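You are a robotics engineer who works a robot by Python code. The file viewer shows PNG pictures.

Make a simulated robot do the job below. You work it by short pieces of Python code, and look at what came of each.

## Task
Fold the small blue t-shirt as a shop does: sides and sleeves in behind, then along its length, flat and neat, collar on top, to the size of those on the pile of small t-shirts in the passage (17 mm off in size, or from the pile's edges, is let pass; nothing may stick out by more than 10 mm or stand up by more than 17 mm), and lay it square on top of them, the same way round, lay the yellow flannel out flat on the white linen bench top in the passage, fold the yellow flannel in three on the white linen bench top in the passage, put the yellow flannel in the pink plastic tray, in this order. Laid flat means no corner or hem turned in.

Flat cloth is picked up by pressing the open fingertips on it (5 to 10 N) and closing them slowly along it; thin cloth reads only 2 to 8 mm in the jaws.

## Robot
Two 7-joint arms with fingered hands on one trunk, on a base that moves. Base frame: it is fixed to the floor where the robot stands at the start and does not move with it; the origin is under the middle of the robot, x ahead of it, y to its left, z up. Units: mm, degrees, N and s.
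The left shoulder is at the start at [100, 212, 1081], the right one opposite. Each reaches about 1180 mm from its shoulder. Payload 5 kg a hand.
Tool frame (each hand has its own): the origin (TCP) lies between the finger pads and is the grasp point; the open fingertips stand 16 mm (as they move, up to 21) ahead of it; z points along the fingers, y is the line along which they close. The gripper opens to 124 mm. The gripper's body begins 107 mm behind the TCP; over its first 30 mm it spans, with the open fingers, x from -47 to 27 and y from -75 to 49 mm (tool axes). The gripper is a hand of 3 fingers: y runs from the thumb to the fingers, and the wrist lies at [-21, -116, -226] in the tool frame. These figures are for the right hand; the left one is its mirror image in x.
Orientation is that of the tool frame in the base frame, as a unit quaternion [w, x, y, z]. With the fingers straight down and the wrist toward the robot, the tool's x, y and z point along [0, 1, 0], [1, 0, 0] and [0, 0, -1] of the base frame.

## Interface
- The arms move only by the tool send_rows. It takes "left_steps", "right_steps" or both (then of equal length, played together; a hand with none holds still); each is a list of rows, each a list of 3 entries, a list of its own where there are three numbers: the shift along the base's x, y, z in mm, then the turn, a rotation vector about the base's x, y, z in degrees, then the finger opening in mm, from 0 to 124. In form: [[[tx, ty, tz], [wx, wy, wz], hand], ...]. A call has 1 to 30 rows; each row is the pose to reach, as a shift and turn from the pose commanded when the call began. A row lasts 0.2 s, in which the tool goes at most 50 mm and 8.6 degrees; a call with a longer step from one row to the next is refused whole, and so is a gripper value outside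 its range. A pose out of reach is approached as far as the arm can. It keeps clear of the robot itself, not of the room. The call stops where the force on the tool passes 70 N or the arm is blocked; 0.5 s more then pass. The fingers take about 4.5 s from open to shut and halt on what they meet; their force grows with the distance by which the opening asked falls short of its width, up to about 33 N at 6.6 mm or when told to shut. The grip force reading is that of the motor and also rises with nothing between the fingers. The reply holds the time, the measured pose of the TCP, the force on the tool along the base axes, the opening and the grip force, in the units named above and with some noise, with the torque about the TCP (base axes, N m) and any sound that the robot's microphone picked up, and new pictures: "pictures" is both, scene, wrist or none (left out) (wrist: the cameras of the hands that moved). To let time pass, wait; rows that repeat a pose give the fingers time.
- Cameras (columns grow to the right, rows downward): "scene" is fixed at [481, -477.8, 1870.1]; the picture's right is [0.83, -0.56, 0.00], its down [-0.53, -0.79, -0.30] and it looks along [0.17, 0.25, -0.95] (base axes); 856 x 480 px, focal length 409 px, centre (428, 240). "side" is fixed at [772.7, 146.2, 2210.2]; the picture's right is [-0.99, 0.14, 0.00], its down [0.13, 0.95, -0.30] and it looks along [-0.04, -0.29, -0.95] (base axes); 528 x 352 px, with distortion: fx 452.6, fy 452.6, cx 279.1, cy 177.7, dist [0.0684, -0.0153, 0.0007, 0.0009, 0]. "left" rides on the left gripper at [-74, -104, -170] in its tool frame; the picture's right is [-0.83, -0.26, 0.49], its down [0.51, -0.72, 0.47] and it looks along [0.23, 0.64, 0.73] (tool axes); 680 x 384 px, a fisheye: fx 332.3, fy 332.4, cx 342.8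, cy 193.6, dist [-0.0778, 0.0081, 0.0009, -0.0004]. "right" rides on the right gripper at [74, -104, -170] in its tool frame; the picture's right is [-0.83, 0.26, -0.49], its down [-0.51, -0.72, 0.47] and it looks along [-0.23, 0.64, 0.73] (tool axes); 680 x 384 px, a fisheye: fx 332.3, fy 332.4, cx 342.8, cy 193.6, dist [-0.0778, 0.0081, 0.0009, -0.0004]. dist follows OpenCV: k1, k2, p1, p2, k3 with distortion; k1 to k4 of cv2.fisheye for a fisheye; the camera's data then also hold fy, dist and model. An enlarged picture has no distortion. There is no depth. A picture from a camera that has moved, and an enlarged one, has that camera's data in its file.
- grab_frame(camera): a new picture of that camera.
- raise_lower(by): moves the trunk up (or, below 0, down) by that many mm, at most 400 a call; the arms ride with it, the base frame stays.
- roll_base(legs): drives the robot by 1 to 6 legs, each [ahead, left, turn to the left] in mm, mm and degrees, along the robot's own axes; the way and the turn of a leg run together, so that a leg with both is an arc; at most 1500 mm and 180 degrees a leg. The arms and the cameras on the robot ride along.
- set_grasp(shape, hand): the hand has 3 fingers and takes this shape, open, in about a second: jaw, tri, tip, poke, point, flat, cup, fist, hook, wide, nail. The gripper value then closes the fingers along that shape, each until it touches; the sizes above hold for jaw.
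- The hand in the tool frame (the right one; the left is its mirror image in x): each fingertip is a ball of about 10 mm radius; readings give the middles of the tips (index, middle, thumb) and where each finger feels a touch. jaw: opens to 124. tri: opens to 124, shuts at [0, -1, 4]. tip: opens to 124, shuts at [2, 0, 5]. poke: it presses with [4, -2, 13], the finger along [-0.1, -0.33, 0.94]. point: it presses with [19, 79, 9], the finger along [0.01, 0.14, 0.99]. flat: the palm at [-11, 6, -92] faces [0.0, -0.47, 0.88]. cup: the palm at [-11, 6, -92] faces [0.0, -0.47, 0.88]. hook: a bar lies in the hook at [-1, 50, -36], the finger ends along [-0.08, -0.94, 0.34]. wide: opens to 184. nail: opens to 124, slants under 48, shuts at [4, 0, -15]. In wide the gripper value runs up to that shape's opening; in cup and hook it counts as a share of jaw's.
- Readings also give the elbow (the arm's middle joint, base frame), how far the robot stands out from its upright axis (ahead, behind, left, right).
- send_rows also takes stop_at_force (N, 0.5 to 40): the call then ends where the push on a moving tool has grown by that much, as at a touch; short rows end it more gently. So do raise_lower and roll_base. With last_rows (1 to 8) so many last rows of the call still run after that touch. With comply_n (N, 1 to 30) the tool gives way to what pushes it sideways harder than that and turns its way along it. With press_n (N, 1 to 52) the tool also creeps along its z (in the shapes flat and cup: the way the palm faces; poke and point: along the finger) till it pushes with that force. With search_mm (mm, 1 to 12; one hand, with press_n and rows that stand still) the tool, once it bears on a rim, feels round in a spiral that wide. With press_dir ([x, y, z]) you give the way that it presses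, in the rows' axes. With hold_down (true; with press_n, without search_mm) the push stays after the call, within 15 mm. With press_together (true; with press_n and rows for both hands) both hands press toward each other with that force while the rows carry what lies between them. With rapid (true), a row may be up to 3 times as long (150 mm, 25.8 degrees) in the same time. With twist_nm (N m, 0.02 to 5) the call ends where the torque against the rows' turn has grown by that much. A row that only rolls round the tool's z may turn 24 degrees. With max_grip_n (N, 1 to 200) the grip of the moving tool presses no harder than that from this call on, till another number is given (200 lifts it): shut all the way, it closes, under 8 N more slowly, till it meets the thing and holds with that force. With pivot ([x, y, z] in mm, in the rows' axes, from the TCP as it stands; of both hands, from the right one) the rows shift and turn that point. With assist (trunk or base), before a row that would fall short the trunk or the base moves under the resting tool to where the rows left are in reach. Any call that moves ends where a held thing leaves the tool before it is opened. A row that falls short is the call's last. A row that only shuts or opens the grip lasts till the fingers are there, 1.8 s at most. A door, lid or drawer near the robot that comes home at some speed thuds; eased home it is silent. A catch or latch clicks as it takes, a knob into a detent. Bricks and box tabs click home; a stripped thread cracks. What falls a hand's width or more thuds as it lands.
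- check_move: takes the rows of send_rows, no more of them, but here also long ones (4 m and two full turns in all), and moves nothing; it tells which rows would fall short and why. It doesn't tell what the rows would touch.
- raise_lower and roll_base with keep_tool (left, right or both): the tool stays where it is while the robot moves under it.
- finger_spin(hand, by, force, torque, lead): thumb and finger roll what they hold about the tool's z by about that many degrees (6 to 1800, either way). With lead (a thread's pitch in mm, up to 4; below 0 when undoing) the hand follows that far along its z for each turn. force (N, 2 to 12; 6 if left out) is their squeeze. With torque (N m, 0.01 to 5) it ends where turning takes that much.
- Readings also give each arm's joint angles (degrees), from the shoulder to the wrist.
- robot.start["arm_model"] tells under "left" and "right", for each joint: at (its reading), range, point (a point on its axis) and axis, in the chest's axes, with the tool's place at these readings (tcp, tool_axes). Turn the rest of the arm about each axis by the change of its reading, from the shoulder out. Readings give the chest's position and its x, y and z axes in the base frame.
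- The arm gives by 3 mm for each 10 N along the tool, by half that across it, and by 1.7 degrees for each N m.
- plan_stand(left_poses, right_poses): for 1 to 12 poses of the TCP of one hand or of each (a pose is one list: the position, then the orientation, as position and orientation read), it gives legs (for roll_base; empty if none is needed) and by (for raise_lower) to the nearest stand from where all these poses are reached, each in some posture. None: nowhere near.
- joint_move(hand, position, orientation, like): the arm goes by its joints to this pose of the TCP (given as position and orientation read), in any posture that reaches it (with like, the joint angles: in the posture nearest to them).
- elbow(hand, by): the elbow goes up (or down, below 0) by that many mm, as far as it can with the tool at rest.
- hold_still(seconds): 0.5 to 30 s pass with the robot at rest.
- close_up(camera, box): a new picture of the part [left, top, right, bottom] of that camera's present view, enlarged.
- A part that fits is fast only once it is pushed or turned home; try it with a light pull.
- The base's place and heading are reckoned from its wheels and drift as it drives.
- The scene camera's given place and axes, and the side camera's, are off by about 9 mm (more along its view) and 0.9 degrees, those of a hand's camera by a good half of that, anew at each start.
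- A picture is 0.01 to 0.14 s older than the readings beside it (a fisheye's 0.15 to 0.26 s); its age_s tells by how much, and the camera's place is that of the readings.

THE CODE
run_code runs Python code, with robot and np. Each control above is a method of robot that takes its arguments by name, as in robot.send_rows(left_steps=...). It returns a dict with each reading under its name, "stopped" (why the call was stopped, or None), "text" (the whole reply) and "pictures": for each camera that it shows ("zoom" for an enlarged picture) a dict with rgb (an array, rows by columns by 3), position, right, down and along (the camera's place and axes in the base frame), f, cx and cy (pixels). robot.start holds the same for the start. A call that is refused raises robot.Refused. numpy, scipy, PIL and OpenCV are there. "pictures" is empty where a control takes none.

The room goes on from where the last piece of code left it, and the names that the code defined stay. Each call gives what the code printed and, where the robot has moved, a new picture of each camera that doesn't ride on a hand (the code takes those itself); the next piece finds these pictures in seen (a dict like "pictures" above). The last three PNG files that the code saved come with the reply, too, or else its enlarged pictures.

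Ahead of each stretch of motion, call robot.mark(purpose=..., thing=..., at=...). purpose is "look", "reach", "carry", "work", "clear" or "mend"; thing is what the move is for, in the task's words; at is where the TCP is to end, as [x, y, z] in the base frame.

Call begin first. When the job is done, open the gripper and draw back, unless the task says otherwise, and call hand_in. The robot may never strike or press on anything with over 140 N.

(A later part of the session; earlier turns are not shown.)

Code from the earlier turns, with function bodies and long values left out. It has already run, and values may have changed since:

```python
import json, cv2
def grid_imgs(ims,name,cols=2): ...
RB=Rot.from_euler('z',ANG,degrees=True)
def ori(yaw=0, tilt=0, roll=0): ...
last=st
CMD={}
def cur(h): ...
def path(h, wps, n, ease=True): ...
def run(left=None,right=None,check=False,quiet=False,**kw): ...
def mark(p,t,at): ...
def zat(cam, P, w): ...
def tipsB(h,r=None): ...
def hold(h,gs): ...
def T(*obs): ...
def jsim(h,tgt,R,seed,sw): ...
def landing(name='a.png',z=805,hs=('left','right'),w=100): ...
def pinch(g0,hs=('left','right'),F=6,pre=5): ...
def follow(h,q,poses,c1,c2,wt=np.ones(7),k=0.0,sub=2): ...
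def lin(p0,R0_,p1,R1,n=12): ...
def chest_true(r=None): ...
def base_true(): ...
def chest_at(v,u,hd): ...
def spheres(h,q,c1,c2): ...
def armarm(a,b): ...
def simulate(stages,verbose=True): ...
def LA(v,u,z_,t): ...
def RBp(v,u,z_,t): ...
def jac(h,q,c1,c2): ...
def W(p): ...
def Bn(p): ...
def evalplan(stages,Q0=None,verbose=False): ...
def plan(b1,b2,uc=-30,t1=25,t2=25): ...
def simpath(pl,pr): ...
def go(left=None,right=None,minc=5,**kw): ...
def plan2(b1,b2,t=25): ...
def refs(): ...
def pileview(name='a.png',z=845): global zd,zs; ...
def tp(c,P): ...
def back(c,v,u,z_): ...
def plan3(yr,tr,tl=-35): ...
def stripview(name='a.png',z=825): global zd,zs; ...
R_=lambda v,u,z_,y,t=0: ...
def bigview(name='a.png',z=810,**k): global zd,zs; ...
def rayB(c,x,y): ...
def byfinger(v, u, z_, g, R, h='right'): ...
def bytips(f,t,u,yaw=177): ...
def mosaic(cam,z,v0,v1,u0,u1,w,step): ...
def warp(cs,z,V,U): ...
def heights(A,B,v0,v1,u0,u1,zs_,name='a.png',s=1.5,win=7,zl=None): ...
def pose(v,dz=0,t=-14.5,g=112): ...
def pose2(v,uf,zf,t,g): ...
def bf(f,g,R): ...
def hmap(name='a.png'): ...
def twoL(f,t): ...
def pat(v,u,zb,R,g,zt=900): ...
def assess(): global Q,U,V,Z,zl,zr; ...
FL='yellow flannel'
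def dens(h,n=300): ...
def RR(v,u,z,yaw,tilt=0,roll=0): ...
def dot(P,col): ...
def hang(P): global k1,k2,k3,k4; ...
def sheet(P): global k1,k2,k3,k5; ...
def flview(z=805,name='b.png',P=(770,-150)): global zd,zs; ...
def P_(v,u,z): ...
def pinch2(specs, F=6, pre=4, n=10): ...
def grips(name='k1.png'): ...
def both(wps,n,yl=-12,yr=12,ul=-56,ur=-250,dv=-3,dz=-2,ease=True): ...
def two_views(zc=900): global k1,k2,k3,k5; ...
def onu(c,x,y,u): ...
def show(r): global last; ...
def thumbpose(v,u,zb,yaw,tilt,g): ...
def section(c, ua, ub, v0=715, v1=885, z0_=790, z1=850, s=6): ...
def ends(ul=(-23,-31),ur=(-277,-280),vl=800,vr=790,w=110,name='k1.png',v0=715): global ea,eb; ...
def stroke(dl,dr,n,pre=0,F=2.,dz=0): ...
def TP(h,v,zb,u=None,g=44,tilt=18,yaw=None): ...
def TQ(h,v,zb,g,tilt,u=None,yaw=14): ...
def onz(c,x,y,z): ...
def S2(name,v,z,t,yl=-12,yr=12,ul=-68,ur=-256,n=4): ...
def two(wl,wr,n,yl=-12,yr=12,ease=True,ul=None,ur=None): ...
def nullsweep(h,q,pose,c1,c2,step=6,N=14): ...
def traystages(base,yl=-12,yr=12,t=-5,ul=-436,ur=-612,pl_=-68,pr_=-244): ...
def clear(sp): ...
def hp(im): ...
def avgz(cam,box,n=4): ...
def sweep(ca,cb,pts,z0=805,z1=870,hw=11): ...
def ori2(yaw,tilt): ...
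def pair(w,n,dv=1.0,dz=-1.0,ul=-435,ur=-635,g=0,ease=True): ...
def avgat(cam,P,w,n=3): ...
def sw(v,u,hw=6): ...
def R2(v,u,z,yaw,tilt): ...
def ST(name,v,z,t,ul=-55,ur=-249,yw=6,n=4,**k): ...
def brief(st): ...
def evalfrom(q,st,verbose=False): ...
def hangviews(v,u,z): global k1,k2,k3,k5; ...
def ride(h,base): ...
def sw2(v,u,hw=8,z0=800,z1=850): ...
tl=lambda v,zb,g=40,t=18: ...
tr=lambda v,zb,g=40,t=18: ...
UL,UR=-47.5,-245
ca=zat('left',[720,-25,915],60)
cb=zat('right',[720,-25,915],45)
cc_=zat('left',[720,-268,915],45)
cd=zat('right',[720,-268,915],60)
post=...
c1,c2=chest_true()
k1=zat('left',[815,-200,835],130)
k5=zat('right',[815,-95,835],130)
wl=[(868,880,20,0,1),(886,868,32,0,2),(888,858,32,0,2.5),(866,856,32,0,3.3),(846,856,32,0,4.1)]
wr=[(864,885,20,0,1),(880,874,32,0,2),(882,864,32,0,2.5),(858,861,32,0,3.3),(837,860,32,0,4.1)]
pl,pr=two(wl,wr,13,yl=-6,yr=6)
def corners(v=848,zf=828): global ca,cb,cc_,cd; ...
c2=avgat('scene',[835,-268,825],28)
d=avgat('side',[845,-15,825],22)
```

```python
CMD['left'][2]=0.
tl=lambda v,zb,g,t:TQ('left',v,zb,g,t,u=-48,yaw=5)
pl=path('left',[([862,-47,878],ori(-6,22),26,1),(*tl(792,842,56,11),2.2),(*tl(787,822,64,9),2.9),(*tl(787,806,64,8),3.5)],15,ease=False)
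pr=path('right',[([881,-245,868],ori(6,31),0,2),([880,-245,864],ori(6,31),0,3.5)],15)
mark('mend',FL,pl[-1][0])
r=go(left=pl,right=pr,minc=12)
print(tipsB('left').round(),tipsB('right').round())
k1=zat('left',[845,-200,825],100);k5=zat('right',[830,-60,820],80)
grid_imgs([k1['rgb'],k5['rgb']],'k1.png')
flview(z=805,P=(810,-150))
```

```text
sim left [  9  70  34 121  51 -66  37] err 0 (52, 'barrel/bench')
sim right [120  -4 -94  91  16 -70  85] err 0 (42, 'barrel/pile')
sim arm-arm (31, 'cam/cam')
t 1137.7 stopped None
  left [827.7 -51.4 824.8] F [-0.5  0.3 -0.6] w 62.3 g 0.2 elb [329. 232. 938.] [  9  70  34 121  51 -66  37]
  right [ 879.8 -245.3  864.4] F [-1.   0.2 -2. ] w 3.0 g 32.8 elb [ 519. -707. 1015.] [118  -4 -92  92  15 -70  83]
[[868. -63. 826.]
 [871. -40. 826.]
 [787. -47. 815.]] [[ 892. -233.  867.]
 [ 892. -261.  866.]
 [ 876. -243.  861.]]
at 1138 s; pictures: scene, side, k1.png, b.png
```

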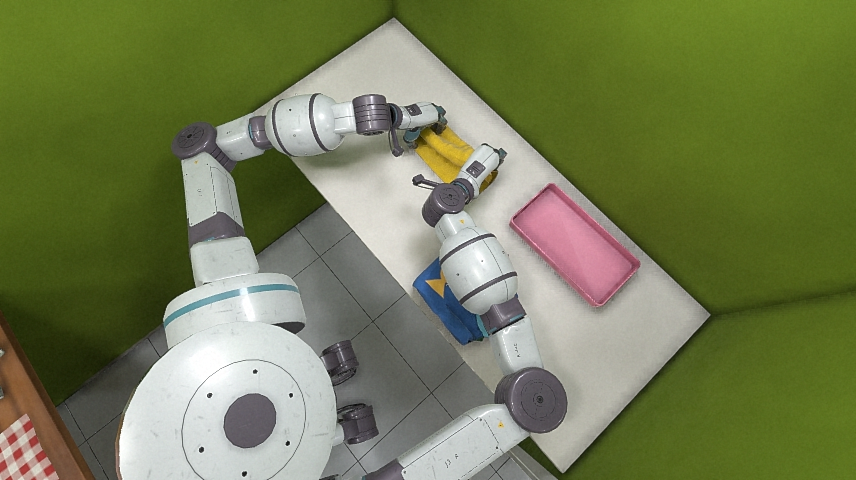

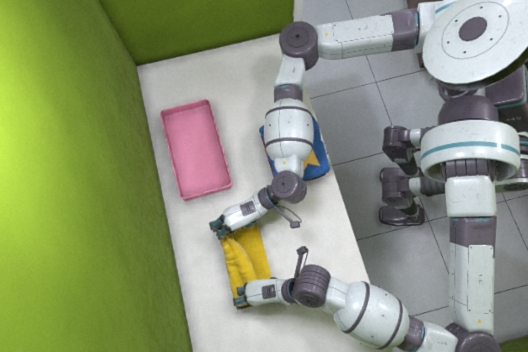

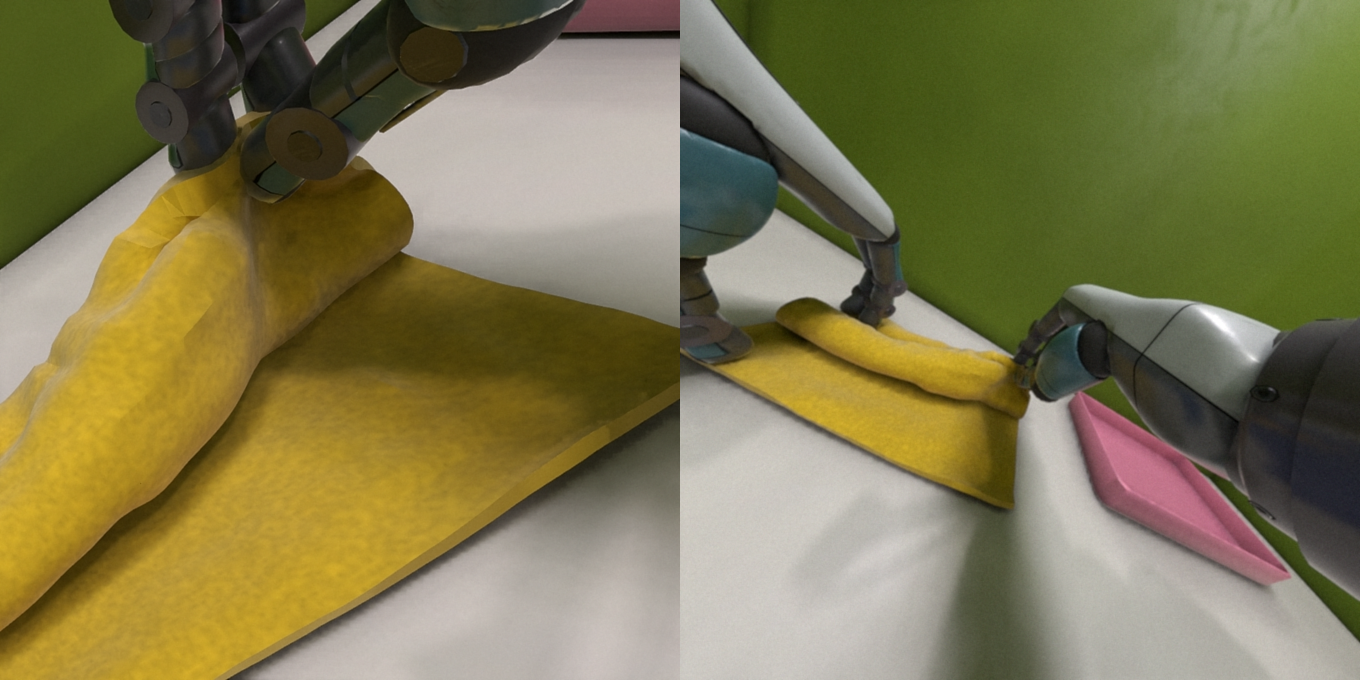

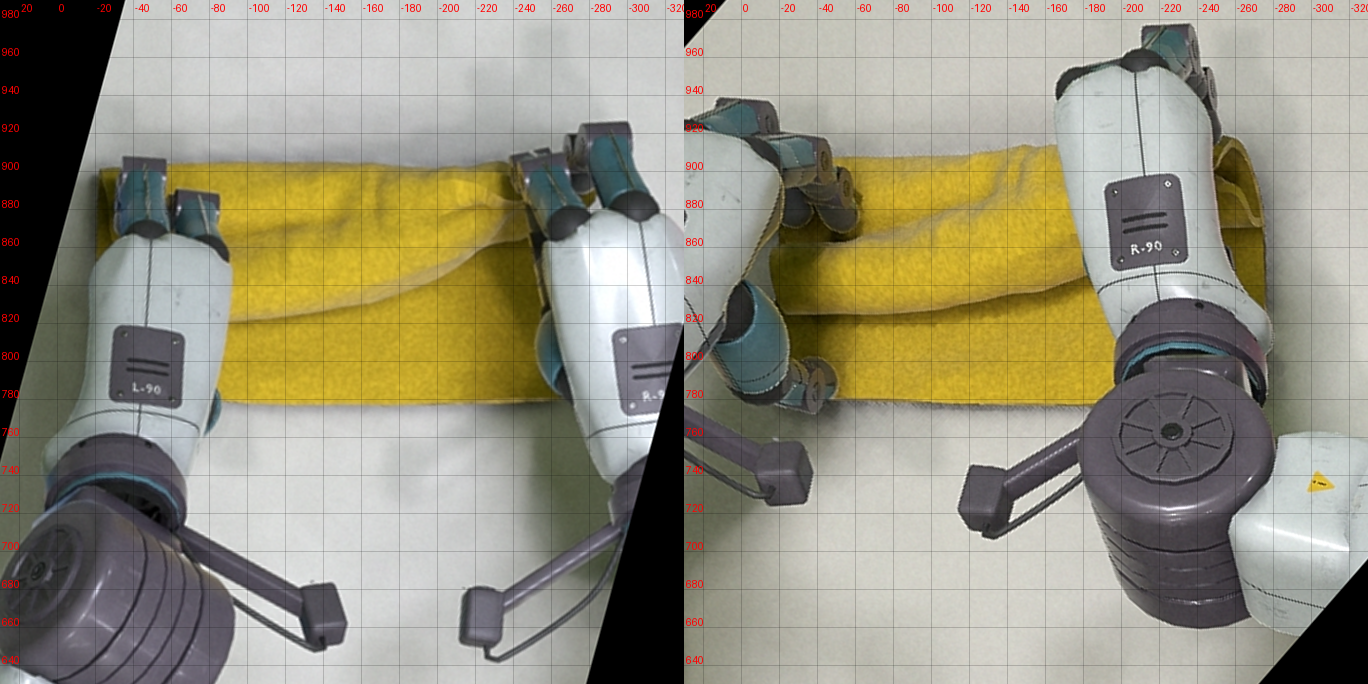

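```python
G=[64,59,54,49,44,39,34,29,24,19,14,14];Gm=[64]+G[:-1]
pl=[]
for g,gm in zip(G,Gm):
    ge=0.5*(g+gm);t=np.degrees(np.arcsin(min(12.5/(ge+20),0.34)))
    p,R,_=tl(787,803,ge,t);pl.append((p,R,float(g)))
pr=path('right',[([855,-245,861],ori(6,27),0,1),([826,-245,856],ori(6,20),0,2.1)],12,ease=False)
mark('work',FL,pl[-1][0])
r=go(left=pl,right=pr,minc=12)
print(tipsB('left').round(),tipsB('right').round())
k1=zat('left',[820,-200,825],100);k5=zat('right',[820,-90,820],90)
grid_imgs([k1['rgb'],k5['rgb']],'k1.png')
flview(z=808,P=(810,-150))
```

```text
sim left [  5  58  39 129  39 -60  36] err 0 (35, 'barrel/bench')
sim right [119  -3 -90  96  28 -76  79] err 0 (41, 'barrel/pile')
sim arm-arm (29, 'cam/cam')
t 1140.7 stopped None
  left [802.1 -49.6 821.8] F [ 0.3 -0.2 -0.4] w 12.9 g 10.4 elb [262. 216. 864.] [  5  58  38 128  39 -60  35]
  right [ 826.6 -244.4  855.5] F [-0.7  0.1 -1.9] w 3.0 g 33.5 elb [ 518. -711. 1020.] [119  -4 -90  96  27 -76  79]
[[817. -60. 823.]
 [816. -36. 824.]
 [796. -51. 819.]] [[ 839. -232.  855.]
 [ 839. -258.  855.]
 [ 822. -242.  853.]]
at 1141 s; pictures: scene, side, k1.png, b.png
```

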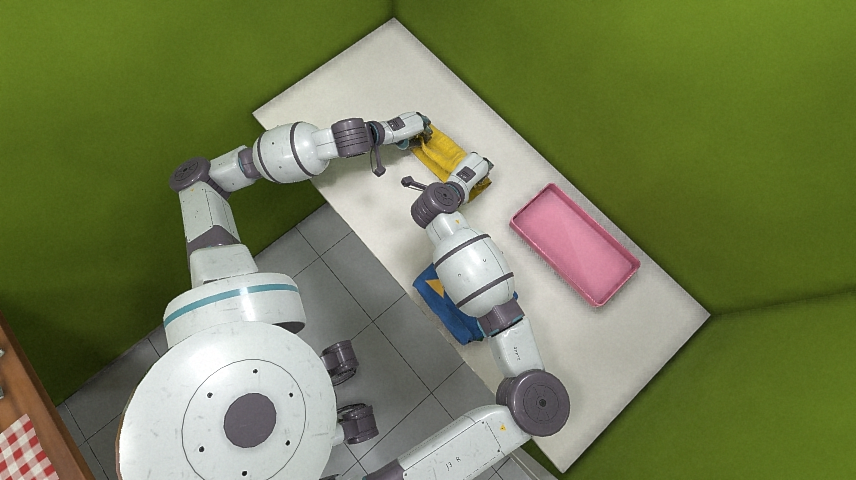

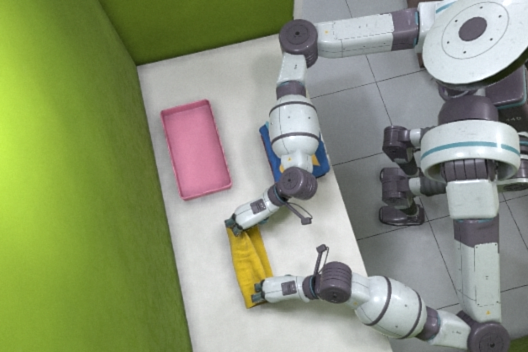

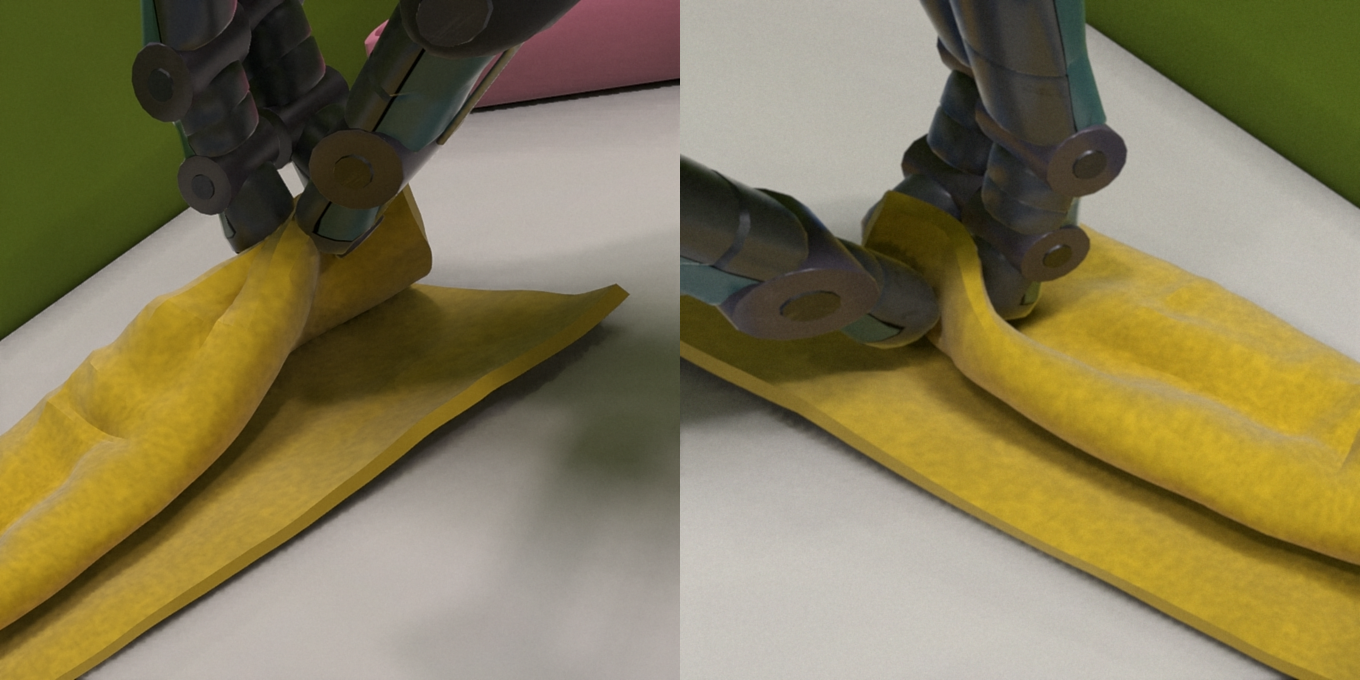

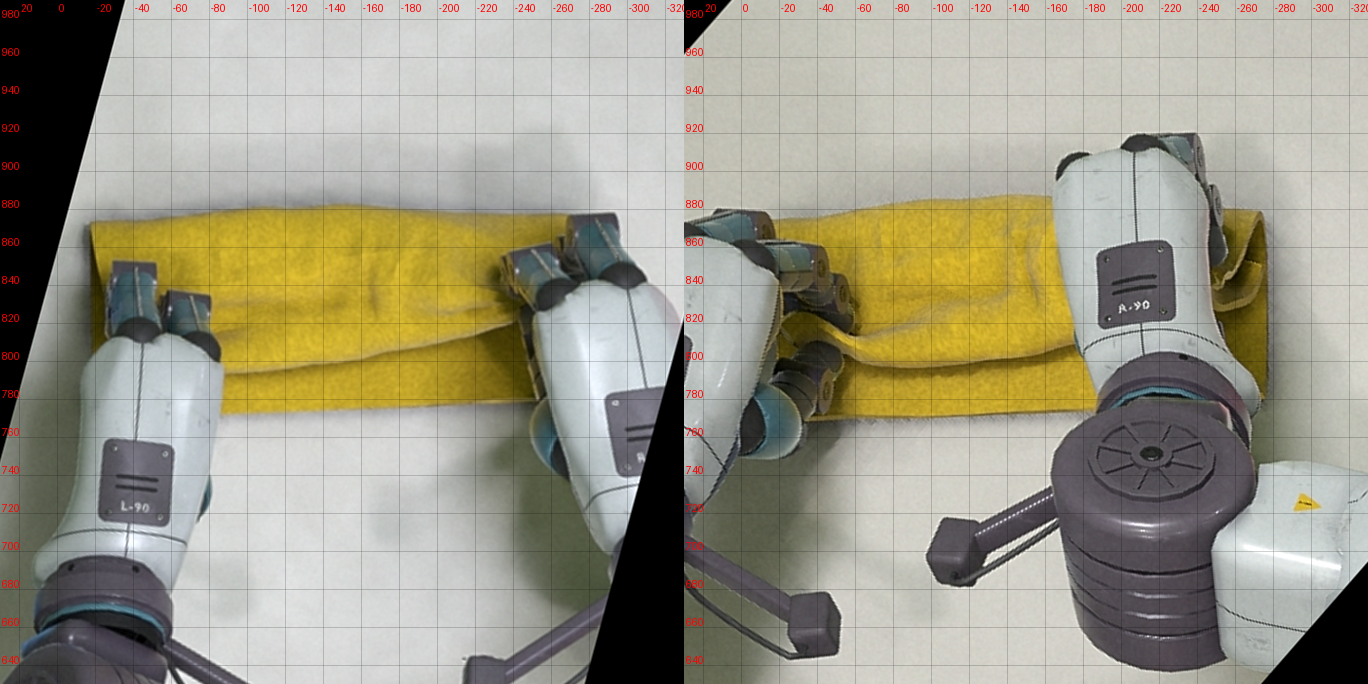

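```python
def fingpose(v,zc,g,t,u=-48,yaw=-5):
    R=ori(yaw,t);off=RB.inv().apply(R.apply([0,g/2+10,5]));return np.array([v,u,zc])-off*[1,0,1],R
G=[18,23,28,33,38,40,40,40,40,40];Gm=[13]+G[:-1]
V=[816,815,812,808,804,800,796,793,791,790];TT=[18,14,11,8,6,5,4,4,4,4]
pl=[(*fingpose(v,824,0.5*(g+gm),t),float(g)) for v,g,gm,t in zip(V,G,Gm,TT)]
pr=path('right',[([810,-245,848],ori(6,12),0,1),([801,-245,834],ori(5,2),0,2)],10)
mark('work',FL,pl[-1][0])
r=go(left=pl,right=pr,minc=12)
print(tipsB('left').round(),tipsB('right').round())
k1=zat('left',[810,-200,820],100);k5=zat('right',[810,-90,820],90)
grid_imgs([k1['rgb'],k5['rgb']],'k1.png')
flview(z=808,P=(810,-150))
```

```text
sim left [  4  64  43 128  53 -75  35] err 0 (40, 'barrel/bench')
sim right [119  -6 -86  89  46 -81  70] err 0 (60, 'barrel/pile')
sim arm-arm (29, 'cam/cam')
t 1143.2 stopped None
  left [760.2 -48.4 826.9] F [ 0.   0.1 -0.4] w 40.3 g 0.0 elb [287. 231. 907.] [  4  64  43 128  53 -75  34]
  right [ 800.5 -245.6  834.4] F [-1.2 -0.5 -1.6] w 2.5 g 32.7 elb [ 523. -692. 1022.] [119  -6 -86  90  46 -81  70]
[[789. -60. 824.]
 [791. -35. 824.]
 [729. -46. 822.]] [[ 812. -234.  830.]
 [ 811. -260.  831.]
 [ 795. -243.  833.]]
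at 1143 s; pictures: scene, side, k1.png, b.png
```

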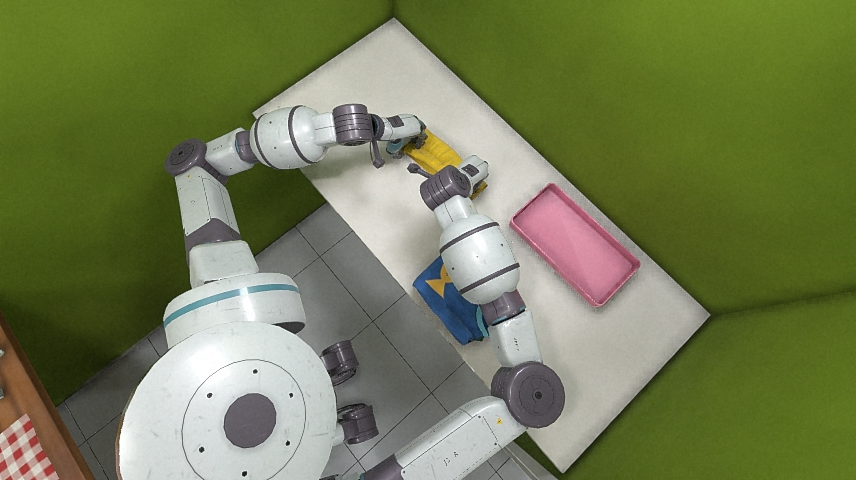

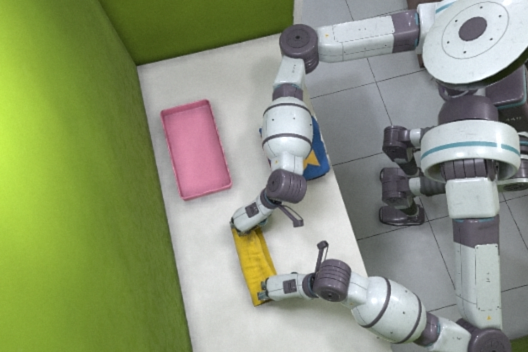

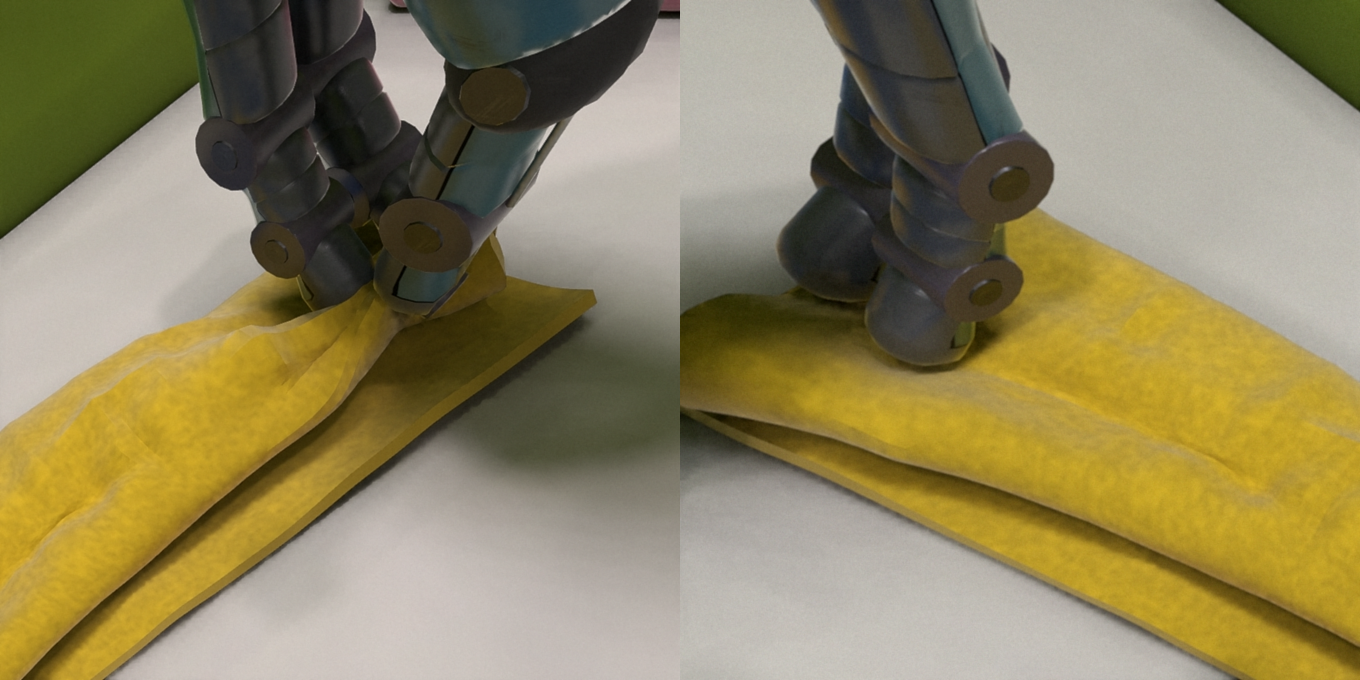

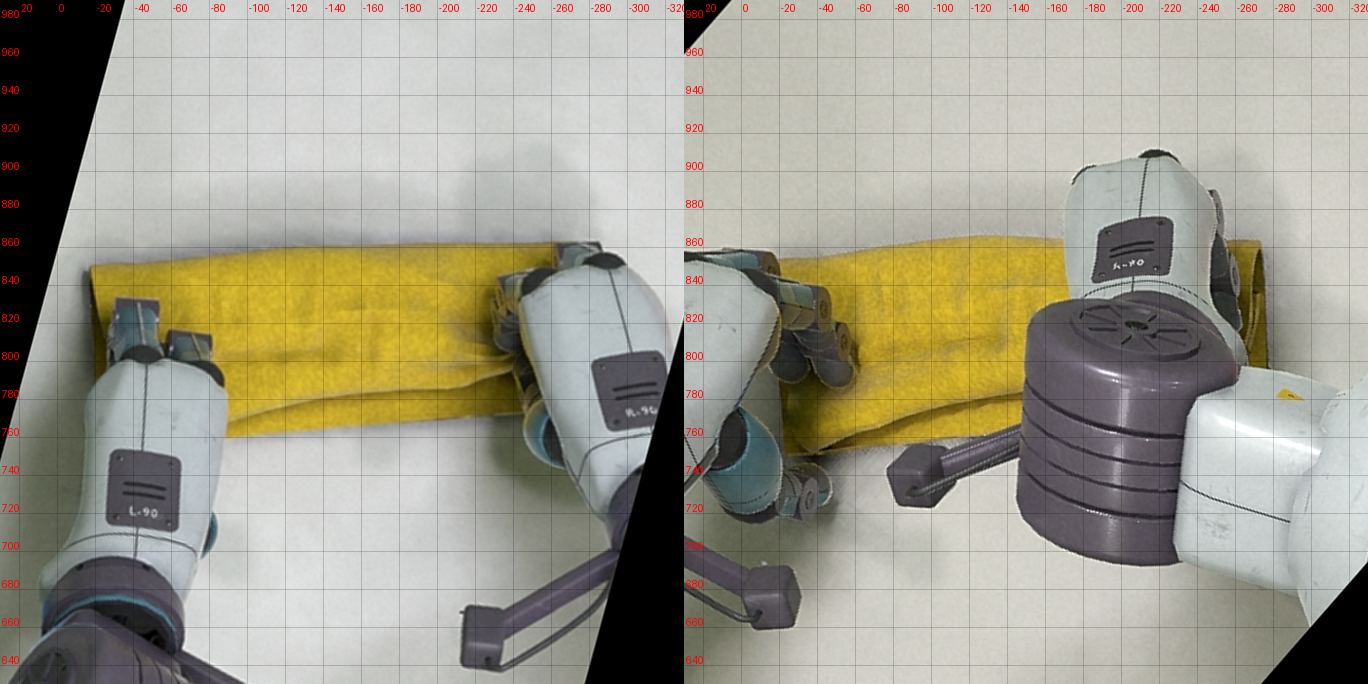

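```python
def tips2(vt,zt,vf,zf,u=-48,yaw=-5):
    # pose from thumb-tip and fingertip centres
    d=np.hypot(vf-vt,zf-zt);t=np.degrees(np.arctan2(zf-zt,vf-vt));R=ori(yaw,t)
    return np.array([(vt+vf)/2,u,(zt+zf)/2])-RB.inv().apply(R.apply([0,0,4.5]))*[1,0,1],R,d-20
w=[(*tips2(732,834,800,840),1),(*tips2(737,828,818,833),2),(*tips2(738,817.5,818,818.5),3)]
pl=path('left',w,8,ease=False)
G=[55,50,45,40,35,35,35];Gm=[60]+G[:-1]
for g,gm in zip(G,Gm):
    p,R,_=tips2(818-20-0.5*(g+gm),817.5,818,818.5);pl.append((p,R,float(g)))
mark('mend',FL,pl[-1][0])
r=go(left=pl,minc=12)
print(tipsB('left').round(),tipsB('right').round())
k1=avgat('left',[800,-60,820],110);k5=avgat('right',[795,-60,820],60)
grid_imgs([k1['rgb'],k5['rgb']],'k1.png')
flview(z=808,P=(810,-150))
```

```text
sim left [  6  70  38 123  56 -73  36] err 0 (59, 'elbow/Lwall')
sim arm-arm (22, 'cam/cam')
t 1146.7 stopped None
  left [789.5 -47.4 822.3] F [-0.4  0.8  0.5] w 16.5 g 1.7 elb [321. 236. 943.] [  5  70  39 123  57 -73  36]
  right [ 800.5 -245.3  834.2] F [-1.3 -0.5 -1.7] w 2.5 g 32.8 elb [ 523. -692. 1022.] [119  -6 -86  90  46 -81  70]
[[805. -56. 818.]
 [809. -33. 819.]
 [774. -45. 819.]] [[ 812. -234.  830.]
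 [ 812. -259.  830.]
 [ 795. -243.  832.]]
at 1147 s; pictures: scene, side, k1.png, b.png
```

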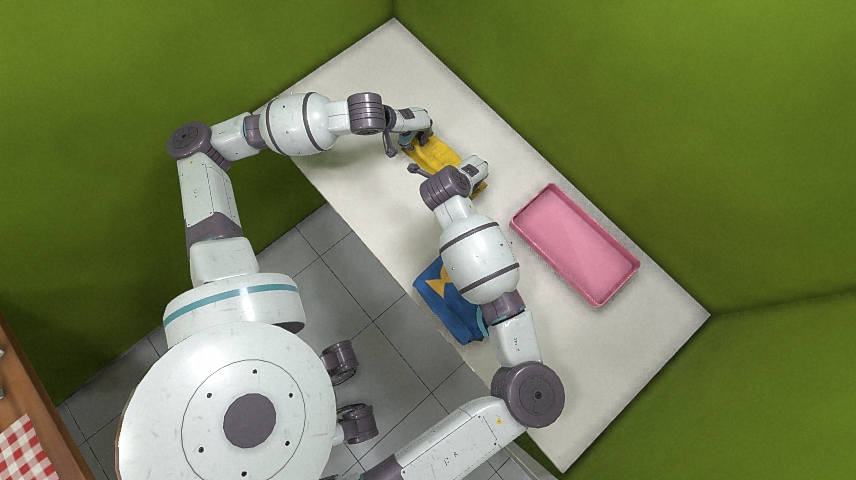

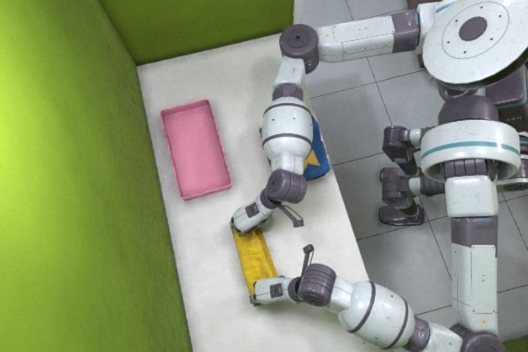

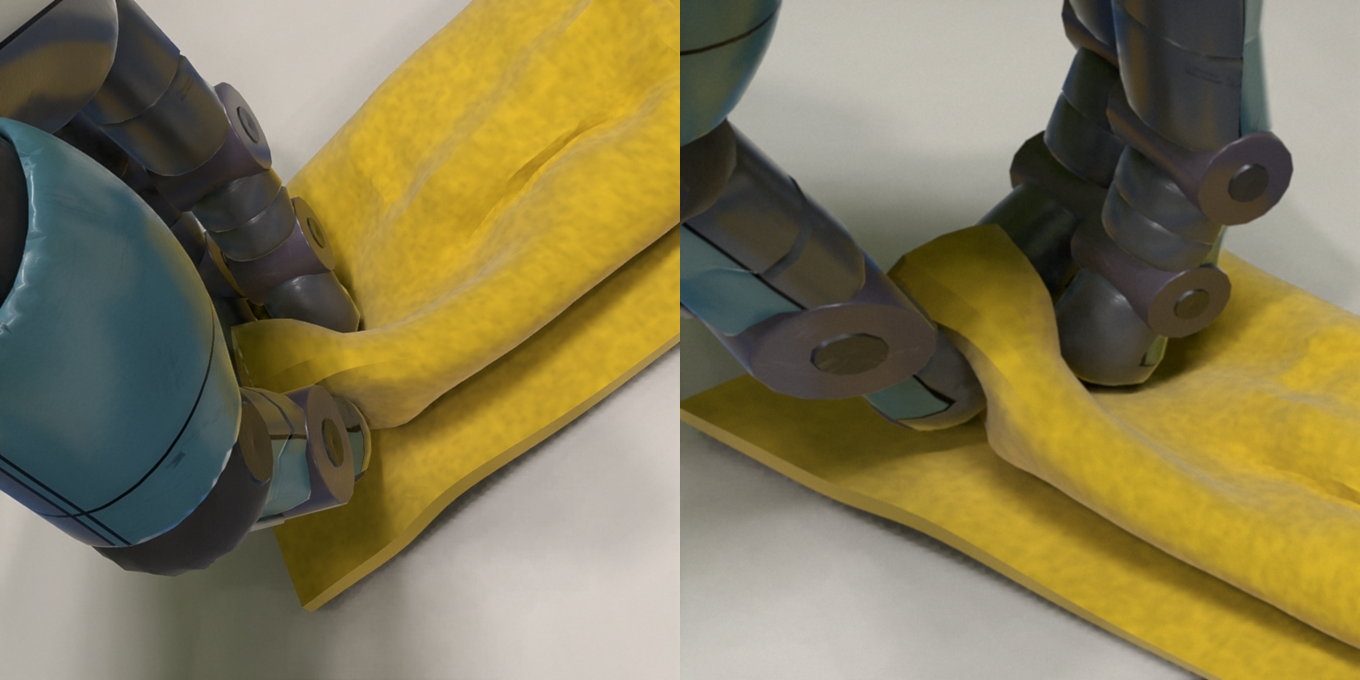

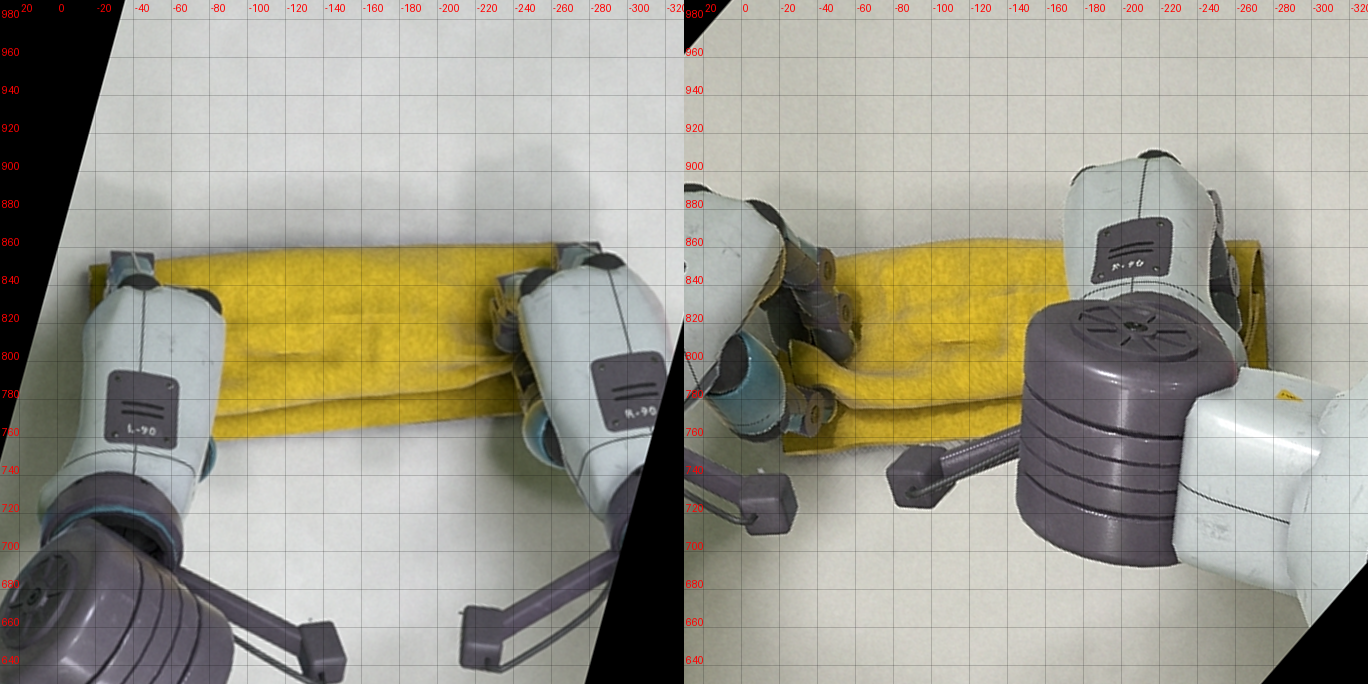

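```python
p,R,_=cur('left')
pl=[(p+[0,0,dz],R,g) for dz,g in((3,16.),(7,14.),(9,9.),(9,4.),(9,0.),(9,0.),(9,0.))]
mark('mend',FL,[815,-48,875])
r=run(left=pl)
k5_=zat('right',[790,-55,830],50)
pl=path('left',[([798,-48,850],ori(-5,4),0,1),([818,-48,878],ori(-5,8),0,2.2)],7)
pr=path('right',[([808,-244,850],ori(5,4),0,1),([829,-243.5,874],ori(5,8),0,2.2)],7)
if last['left_grip_width']>0.5:
    r=go(left=pl,right=pr,minc=12)
k1=zat('left',[820,-200,840],100);k5=zat('right',[815,-80,840],80)
grid_imgs([k5_['rgb'],k5['rgb'],k1['rgb'],zat('left',[815,-50,835],90)['rgb']],'k1.png')
flview(z=808,P=(810,-150))
```

```text
t 1148.9 stopped None
  left [789.4 -47.5 831. ] F [-0.2 -0.1 -0.3] w 4.2 g 32.7 elb [323. 236. 945.] [  6  70  39 123  57 -74  36]
  right [ 800.6 -245.3  834.2] F [-1.3 -0.4 -1.7] w 2.5 g 33.2 elb [ 523. -692. 1022.] [119  -6 -86  90  46 -81  70]
sim left [  8  71  41 122  55 -71  36] err 0 (58, 'elbow/Lwall')
sim right [121  -6 -85  89  42 -79  70] err 0 (75, 'barrel/pile')
sim arm-arm (21, 'cam/cam')
t 1151.0 stopped None
  left [817.9 -48.5 877.9] F [-0.1  0.3 -0.8] w 0.6 g 33.4 elb [334. 236. 952.] [  8  71  41 122  56 -71  36]
  right [ 829.3 -243.9  873.8] F [-1.  -0.2 -2. ] w 2.5 g 33.5 elb [ 527. -690. 1066.] [124  -6 -88  88  45 -77  73]
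at 1151 s; pictures: scene, side, k1.png, b.png
```

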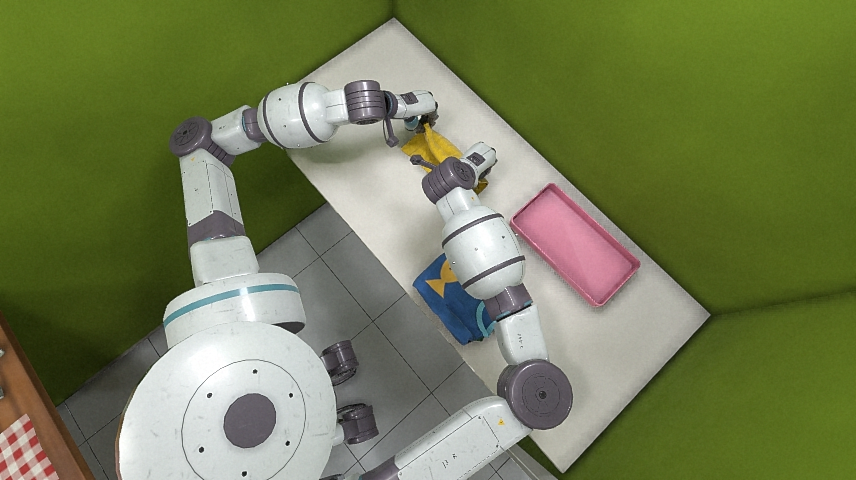

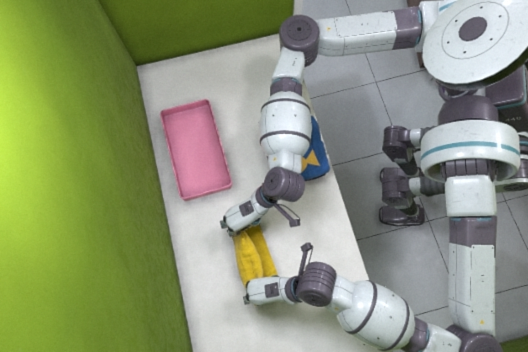

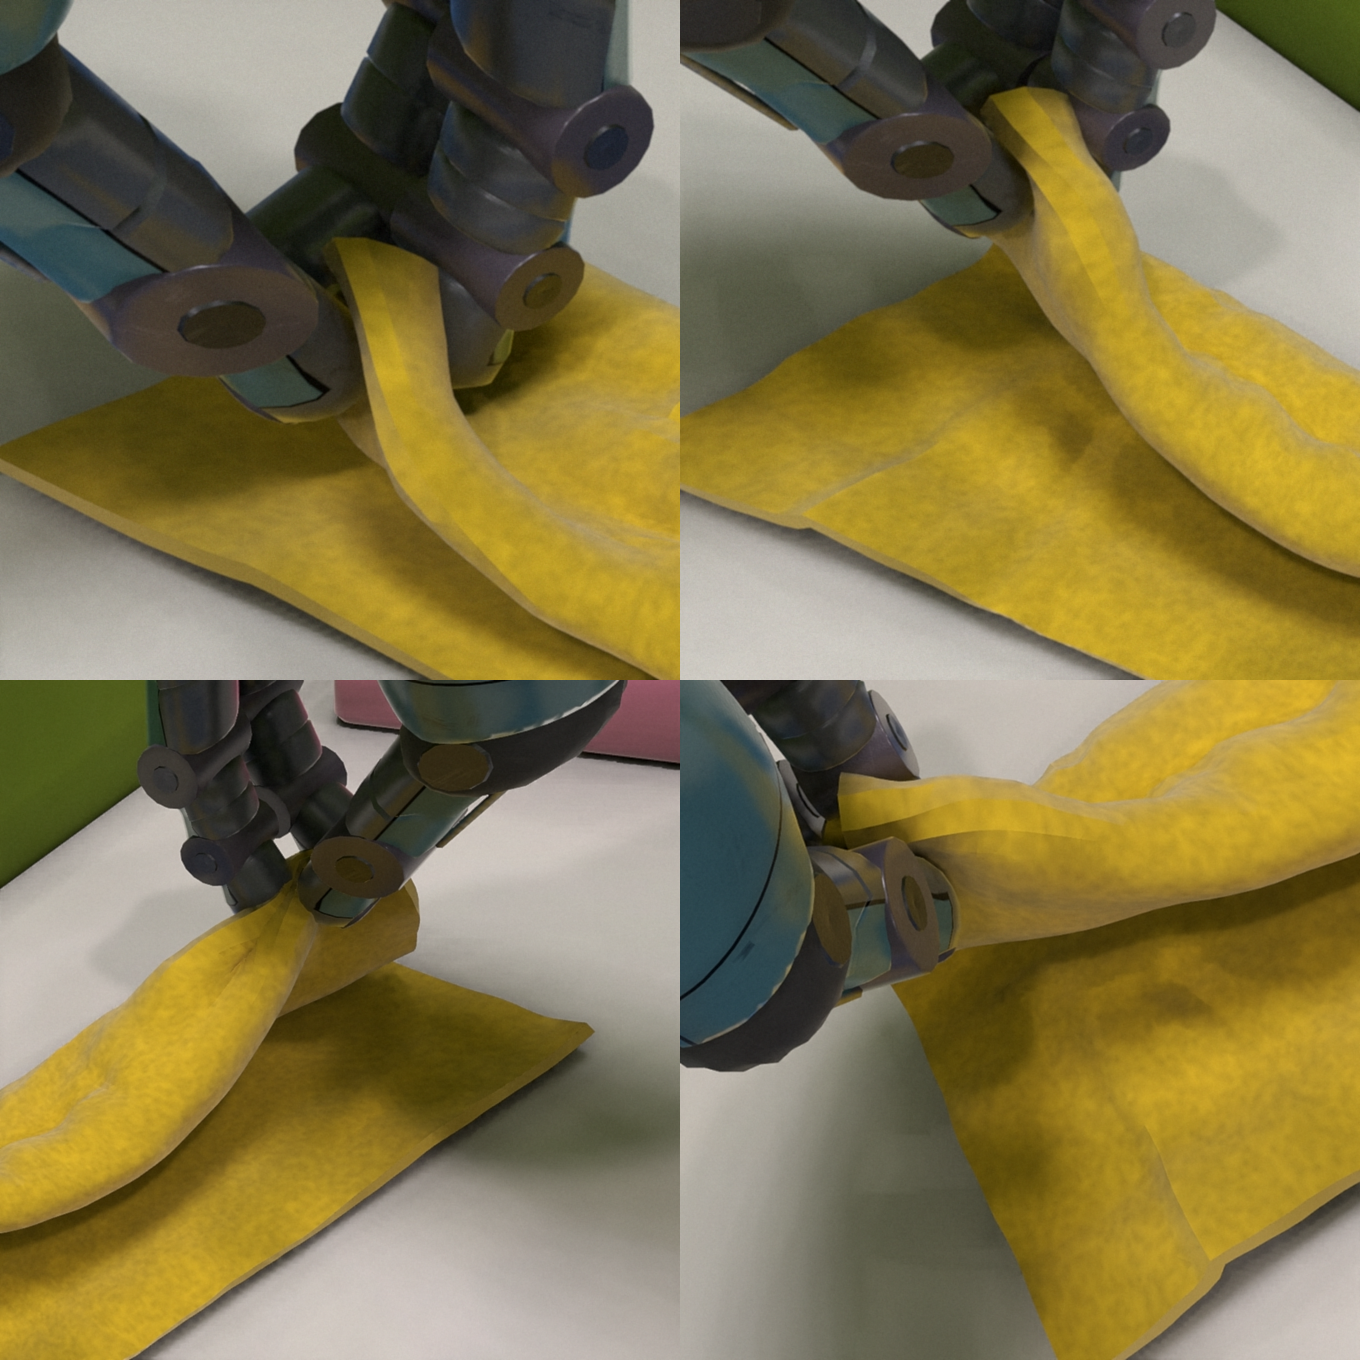

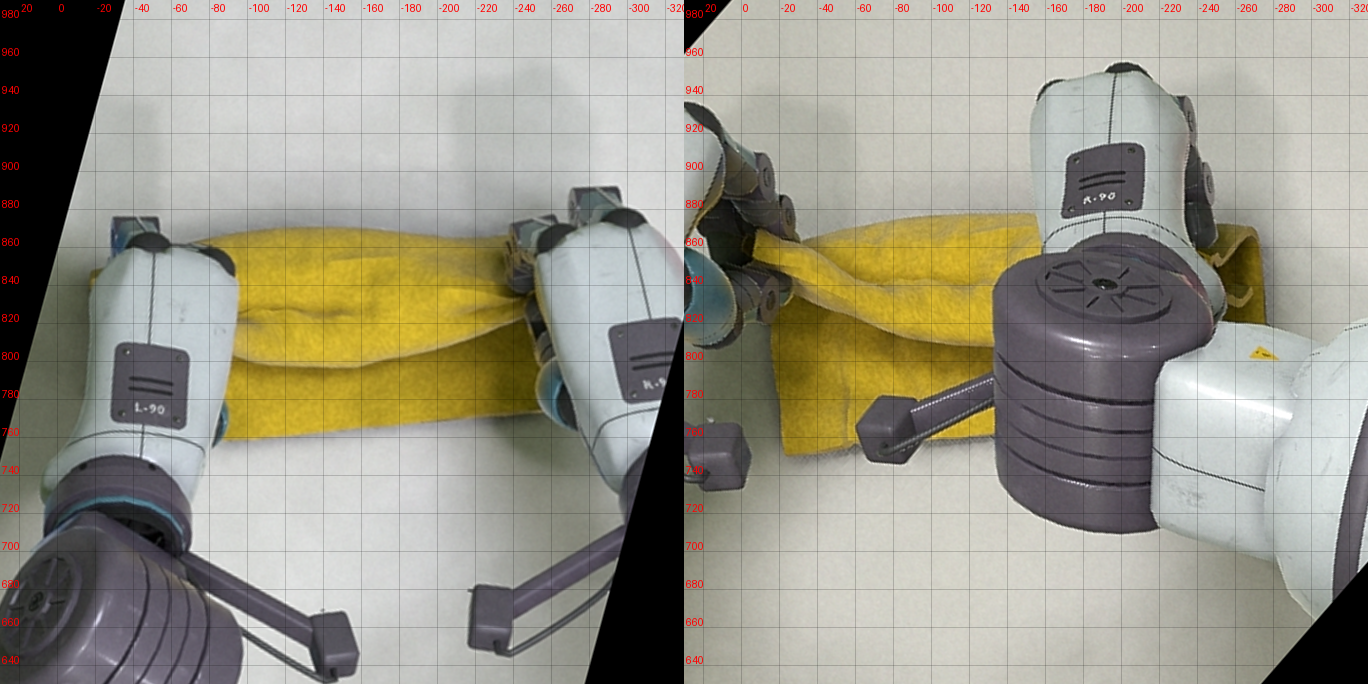

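```python
wl=[(822,868,16,0,1),(800,860,18,0,2),(783,849,14,0,2.9),(775,837,6,0,3.6),(773,827,-2,0,4.2)]
wr=[(836,866,16,0,1),(818,859,18,0,2),(804,848,14,0,2.9),(798,836,6,0,3.6),(797,826,-2,0,4.2)]
pl=path('left',[([v,-49,z],ori(-2,t),g,tt) for v,z,t,g,tt in wl],14)
pr=path('right',[([v,-243,z],ori(9,t),g,tt) for v,z,t,g,tt in wr],14)
mark('work',FL,pl[-1][0])
r=go(left=pl,right=pr,minc=12)
k1=zat('left',[810,-200,820],100);k5=zat('right',[795,-90,820],90)
grid_imgs([k1['rgb'],k5['rgb']],'k1.png')
flview(z=808,P=(810,-150))
```

```text
sim left [  5  70  40 124  58 -78  40] err 0 (57, 'elbow/Lwall')
sim right [122  -6 -89  87  54 -76  67] err 0 (77, 'barrel/pile')
sim arm-arm (20, 'cam/cam')
t 1155.0 stopped None
  left [774.  -48.6 827.1] F [-0.3  0.4  0.8] w 0.6 g 33.0 elb [325. 238. 951.] [  5  71  40 124  58 -77  40]
  right [ 797.  -242.8  826.4] F [-1.4 -0.   0.1] w 1.7 g 32.9 elb [ 526. -691. 1047.] [122  -6 -89  87  54 -76  67]
at 1155 s; pictures: scene, side, k1.png, b.png
```

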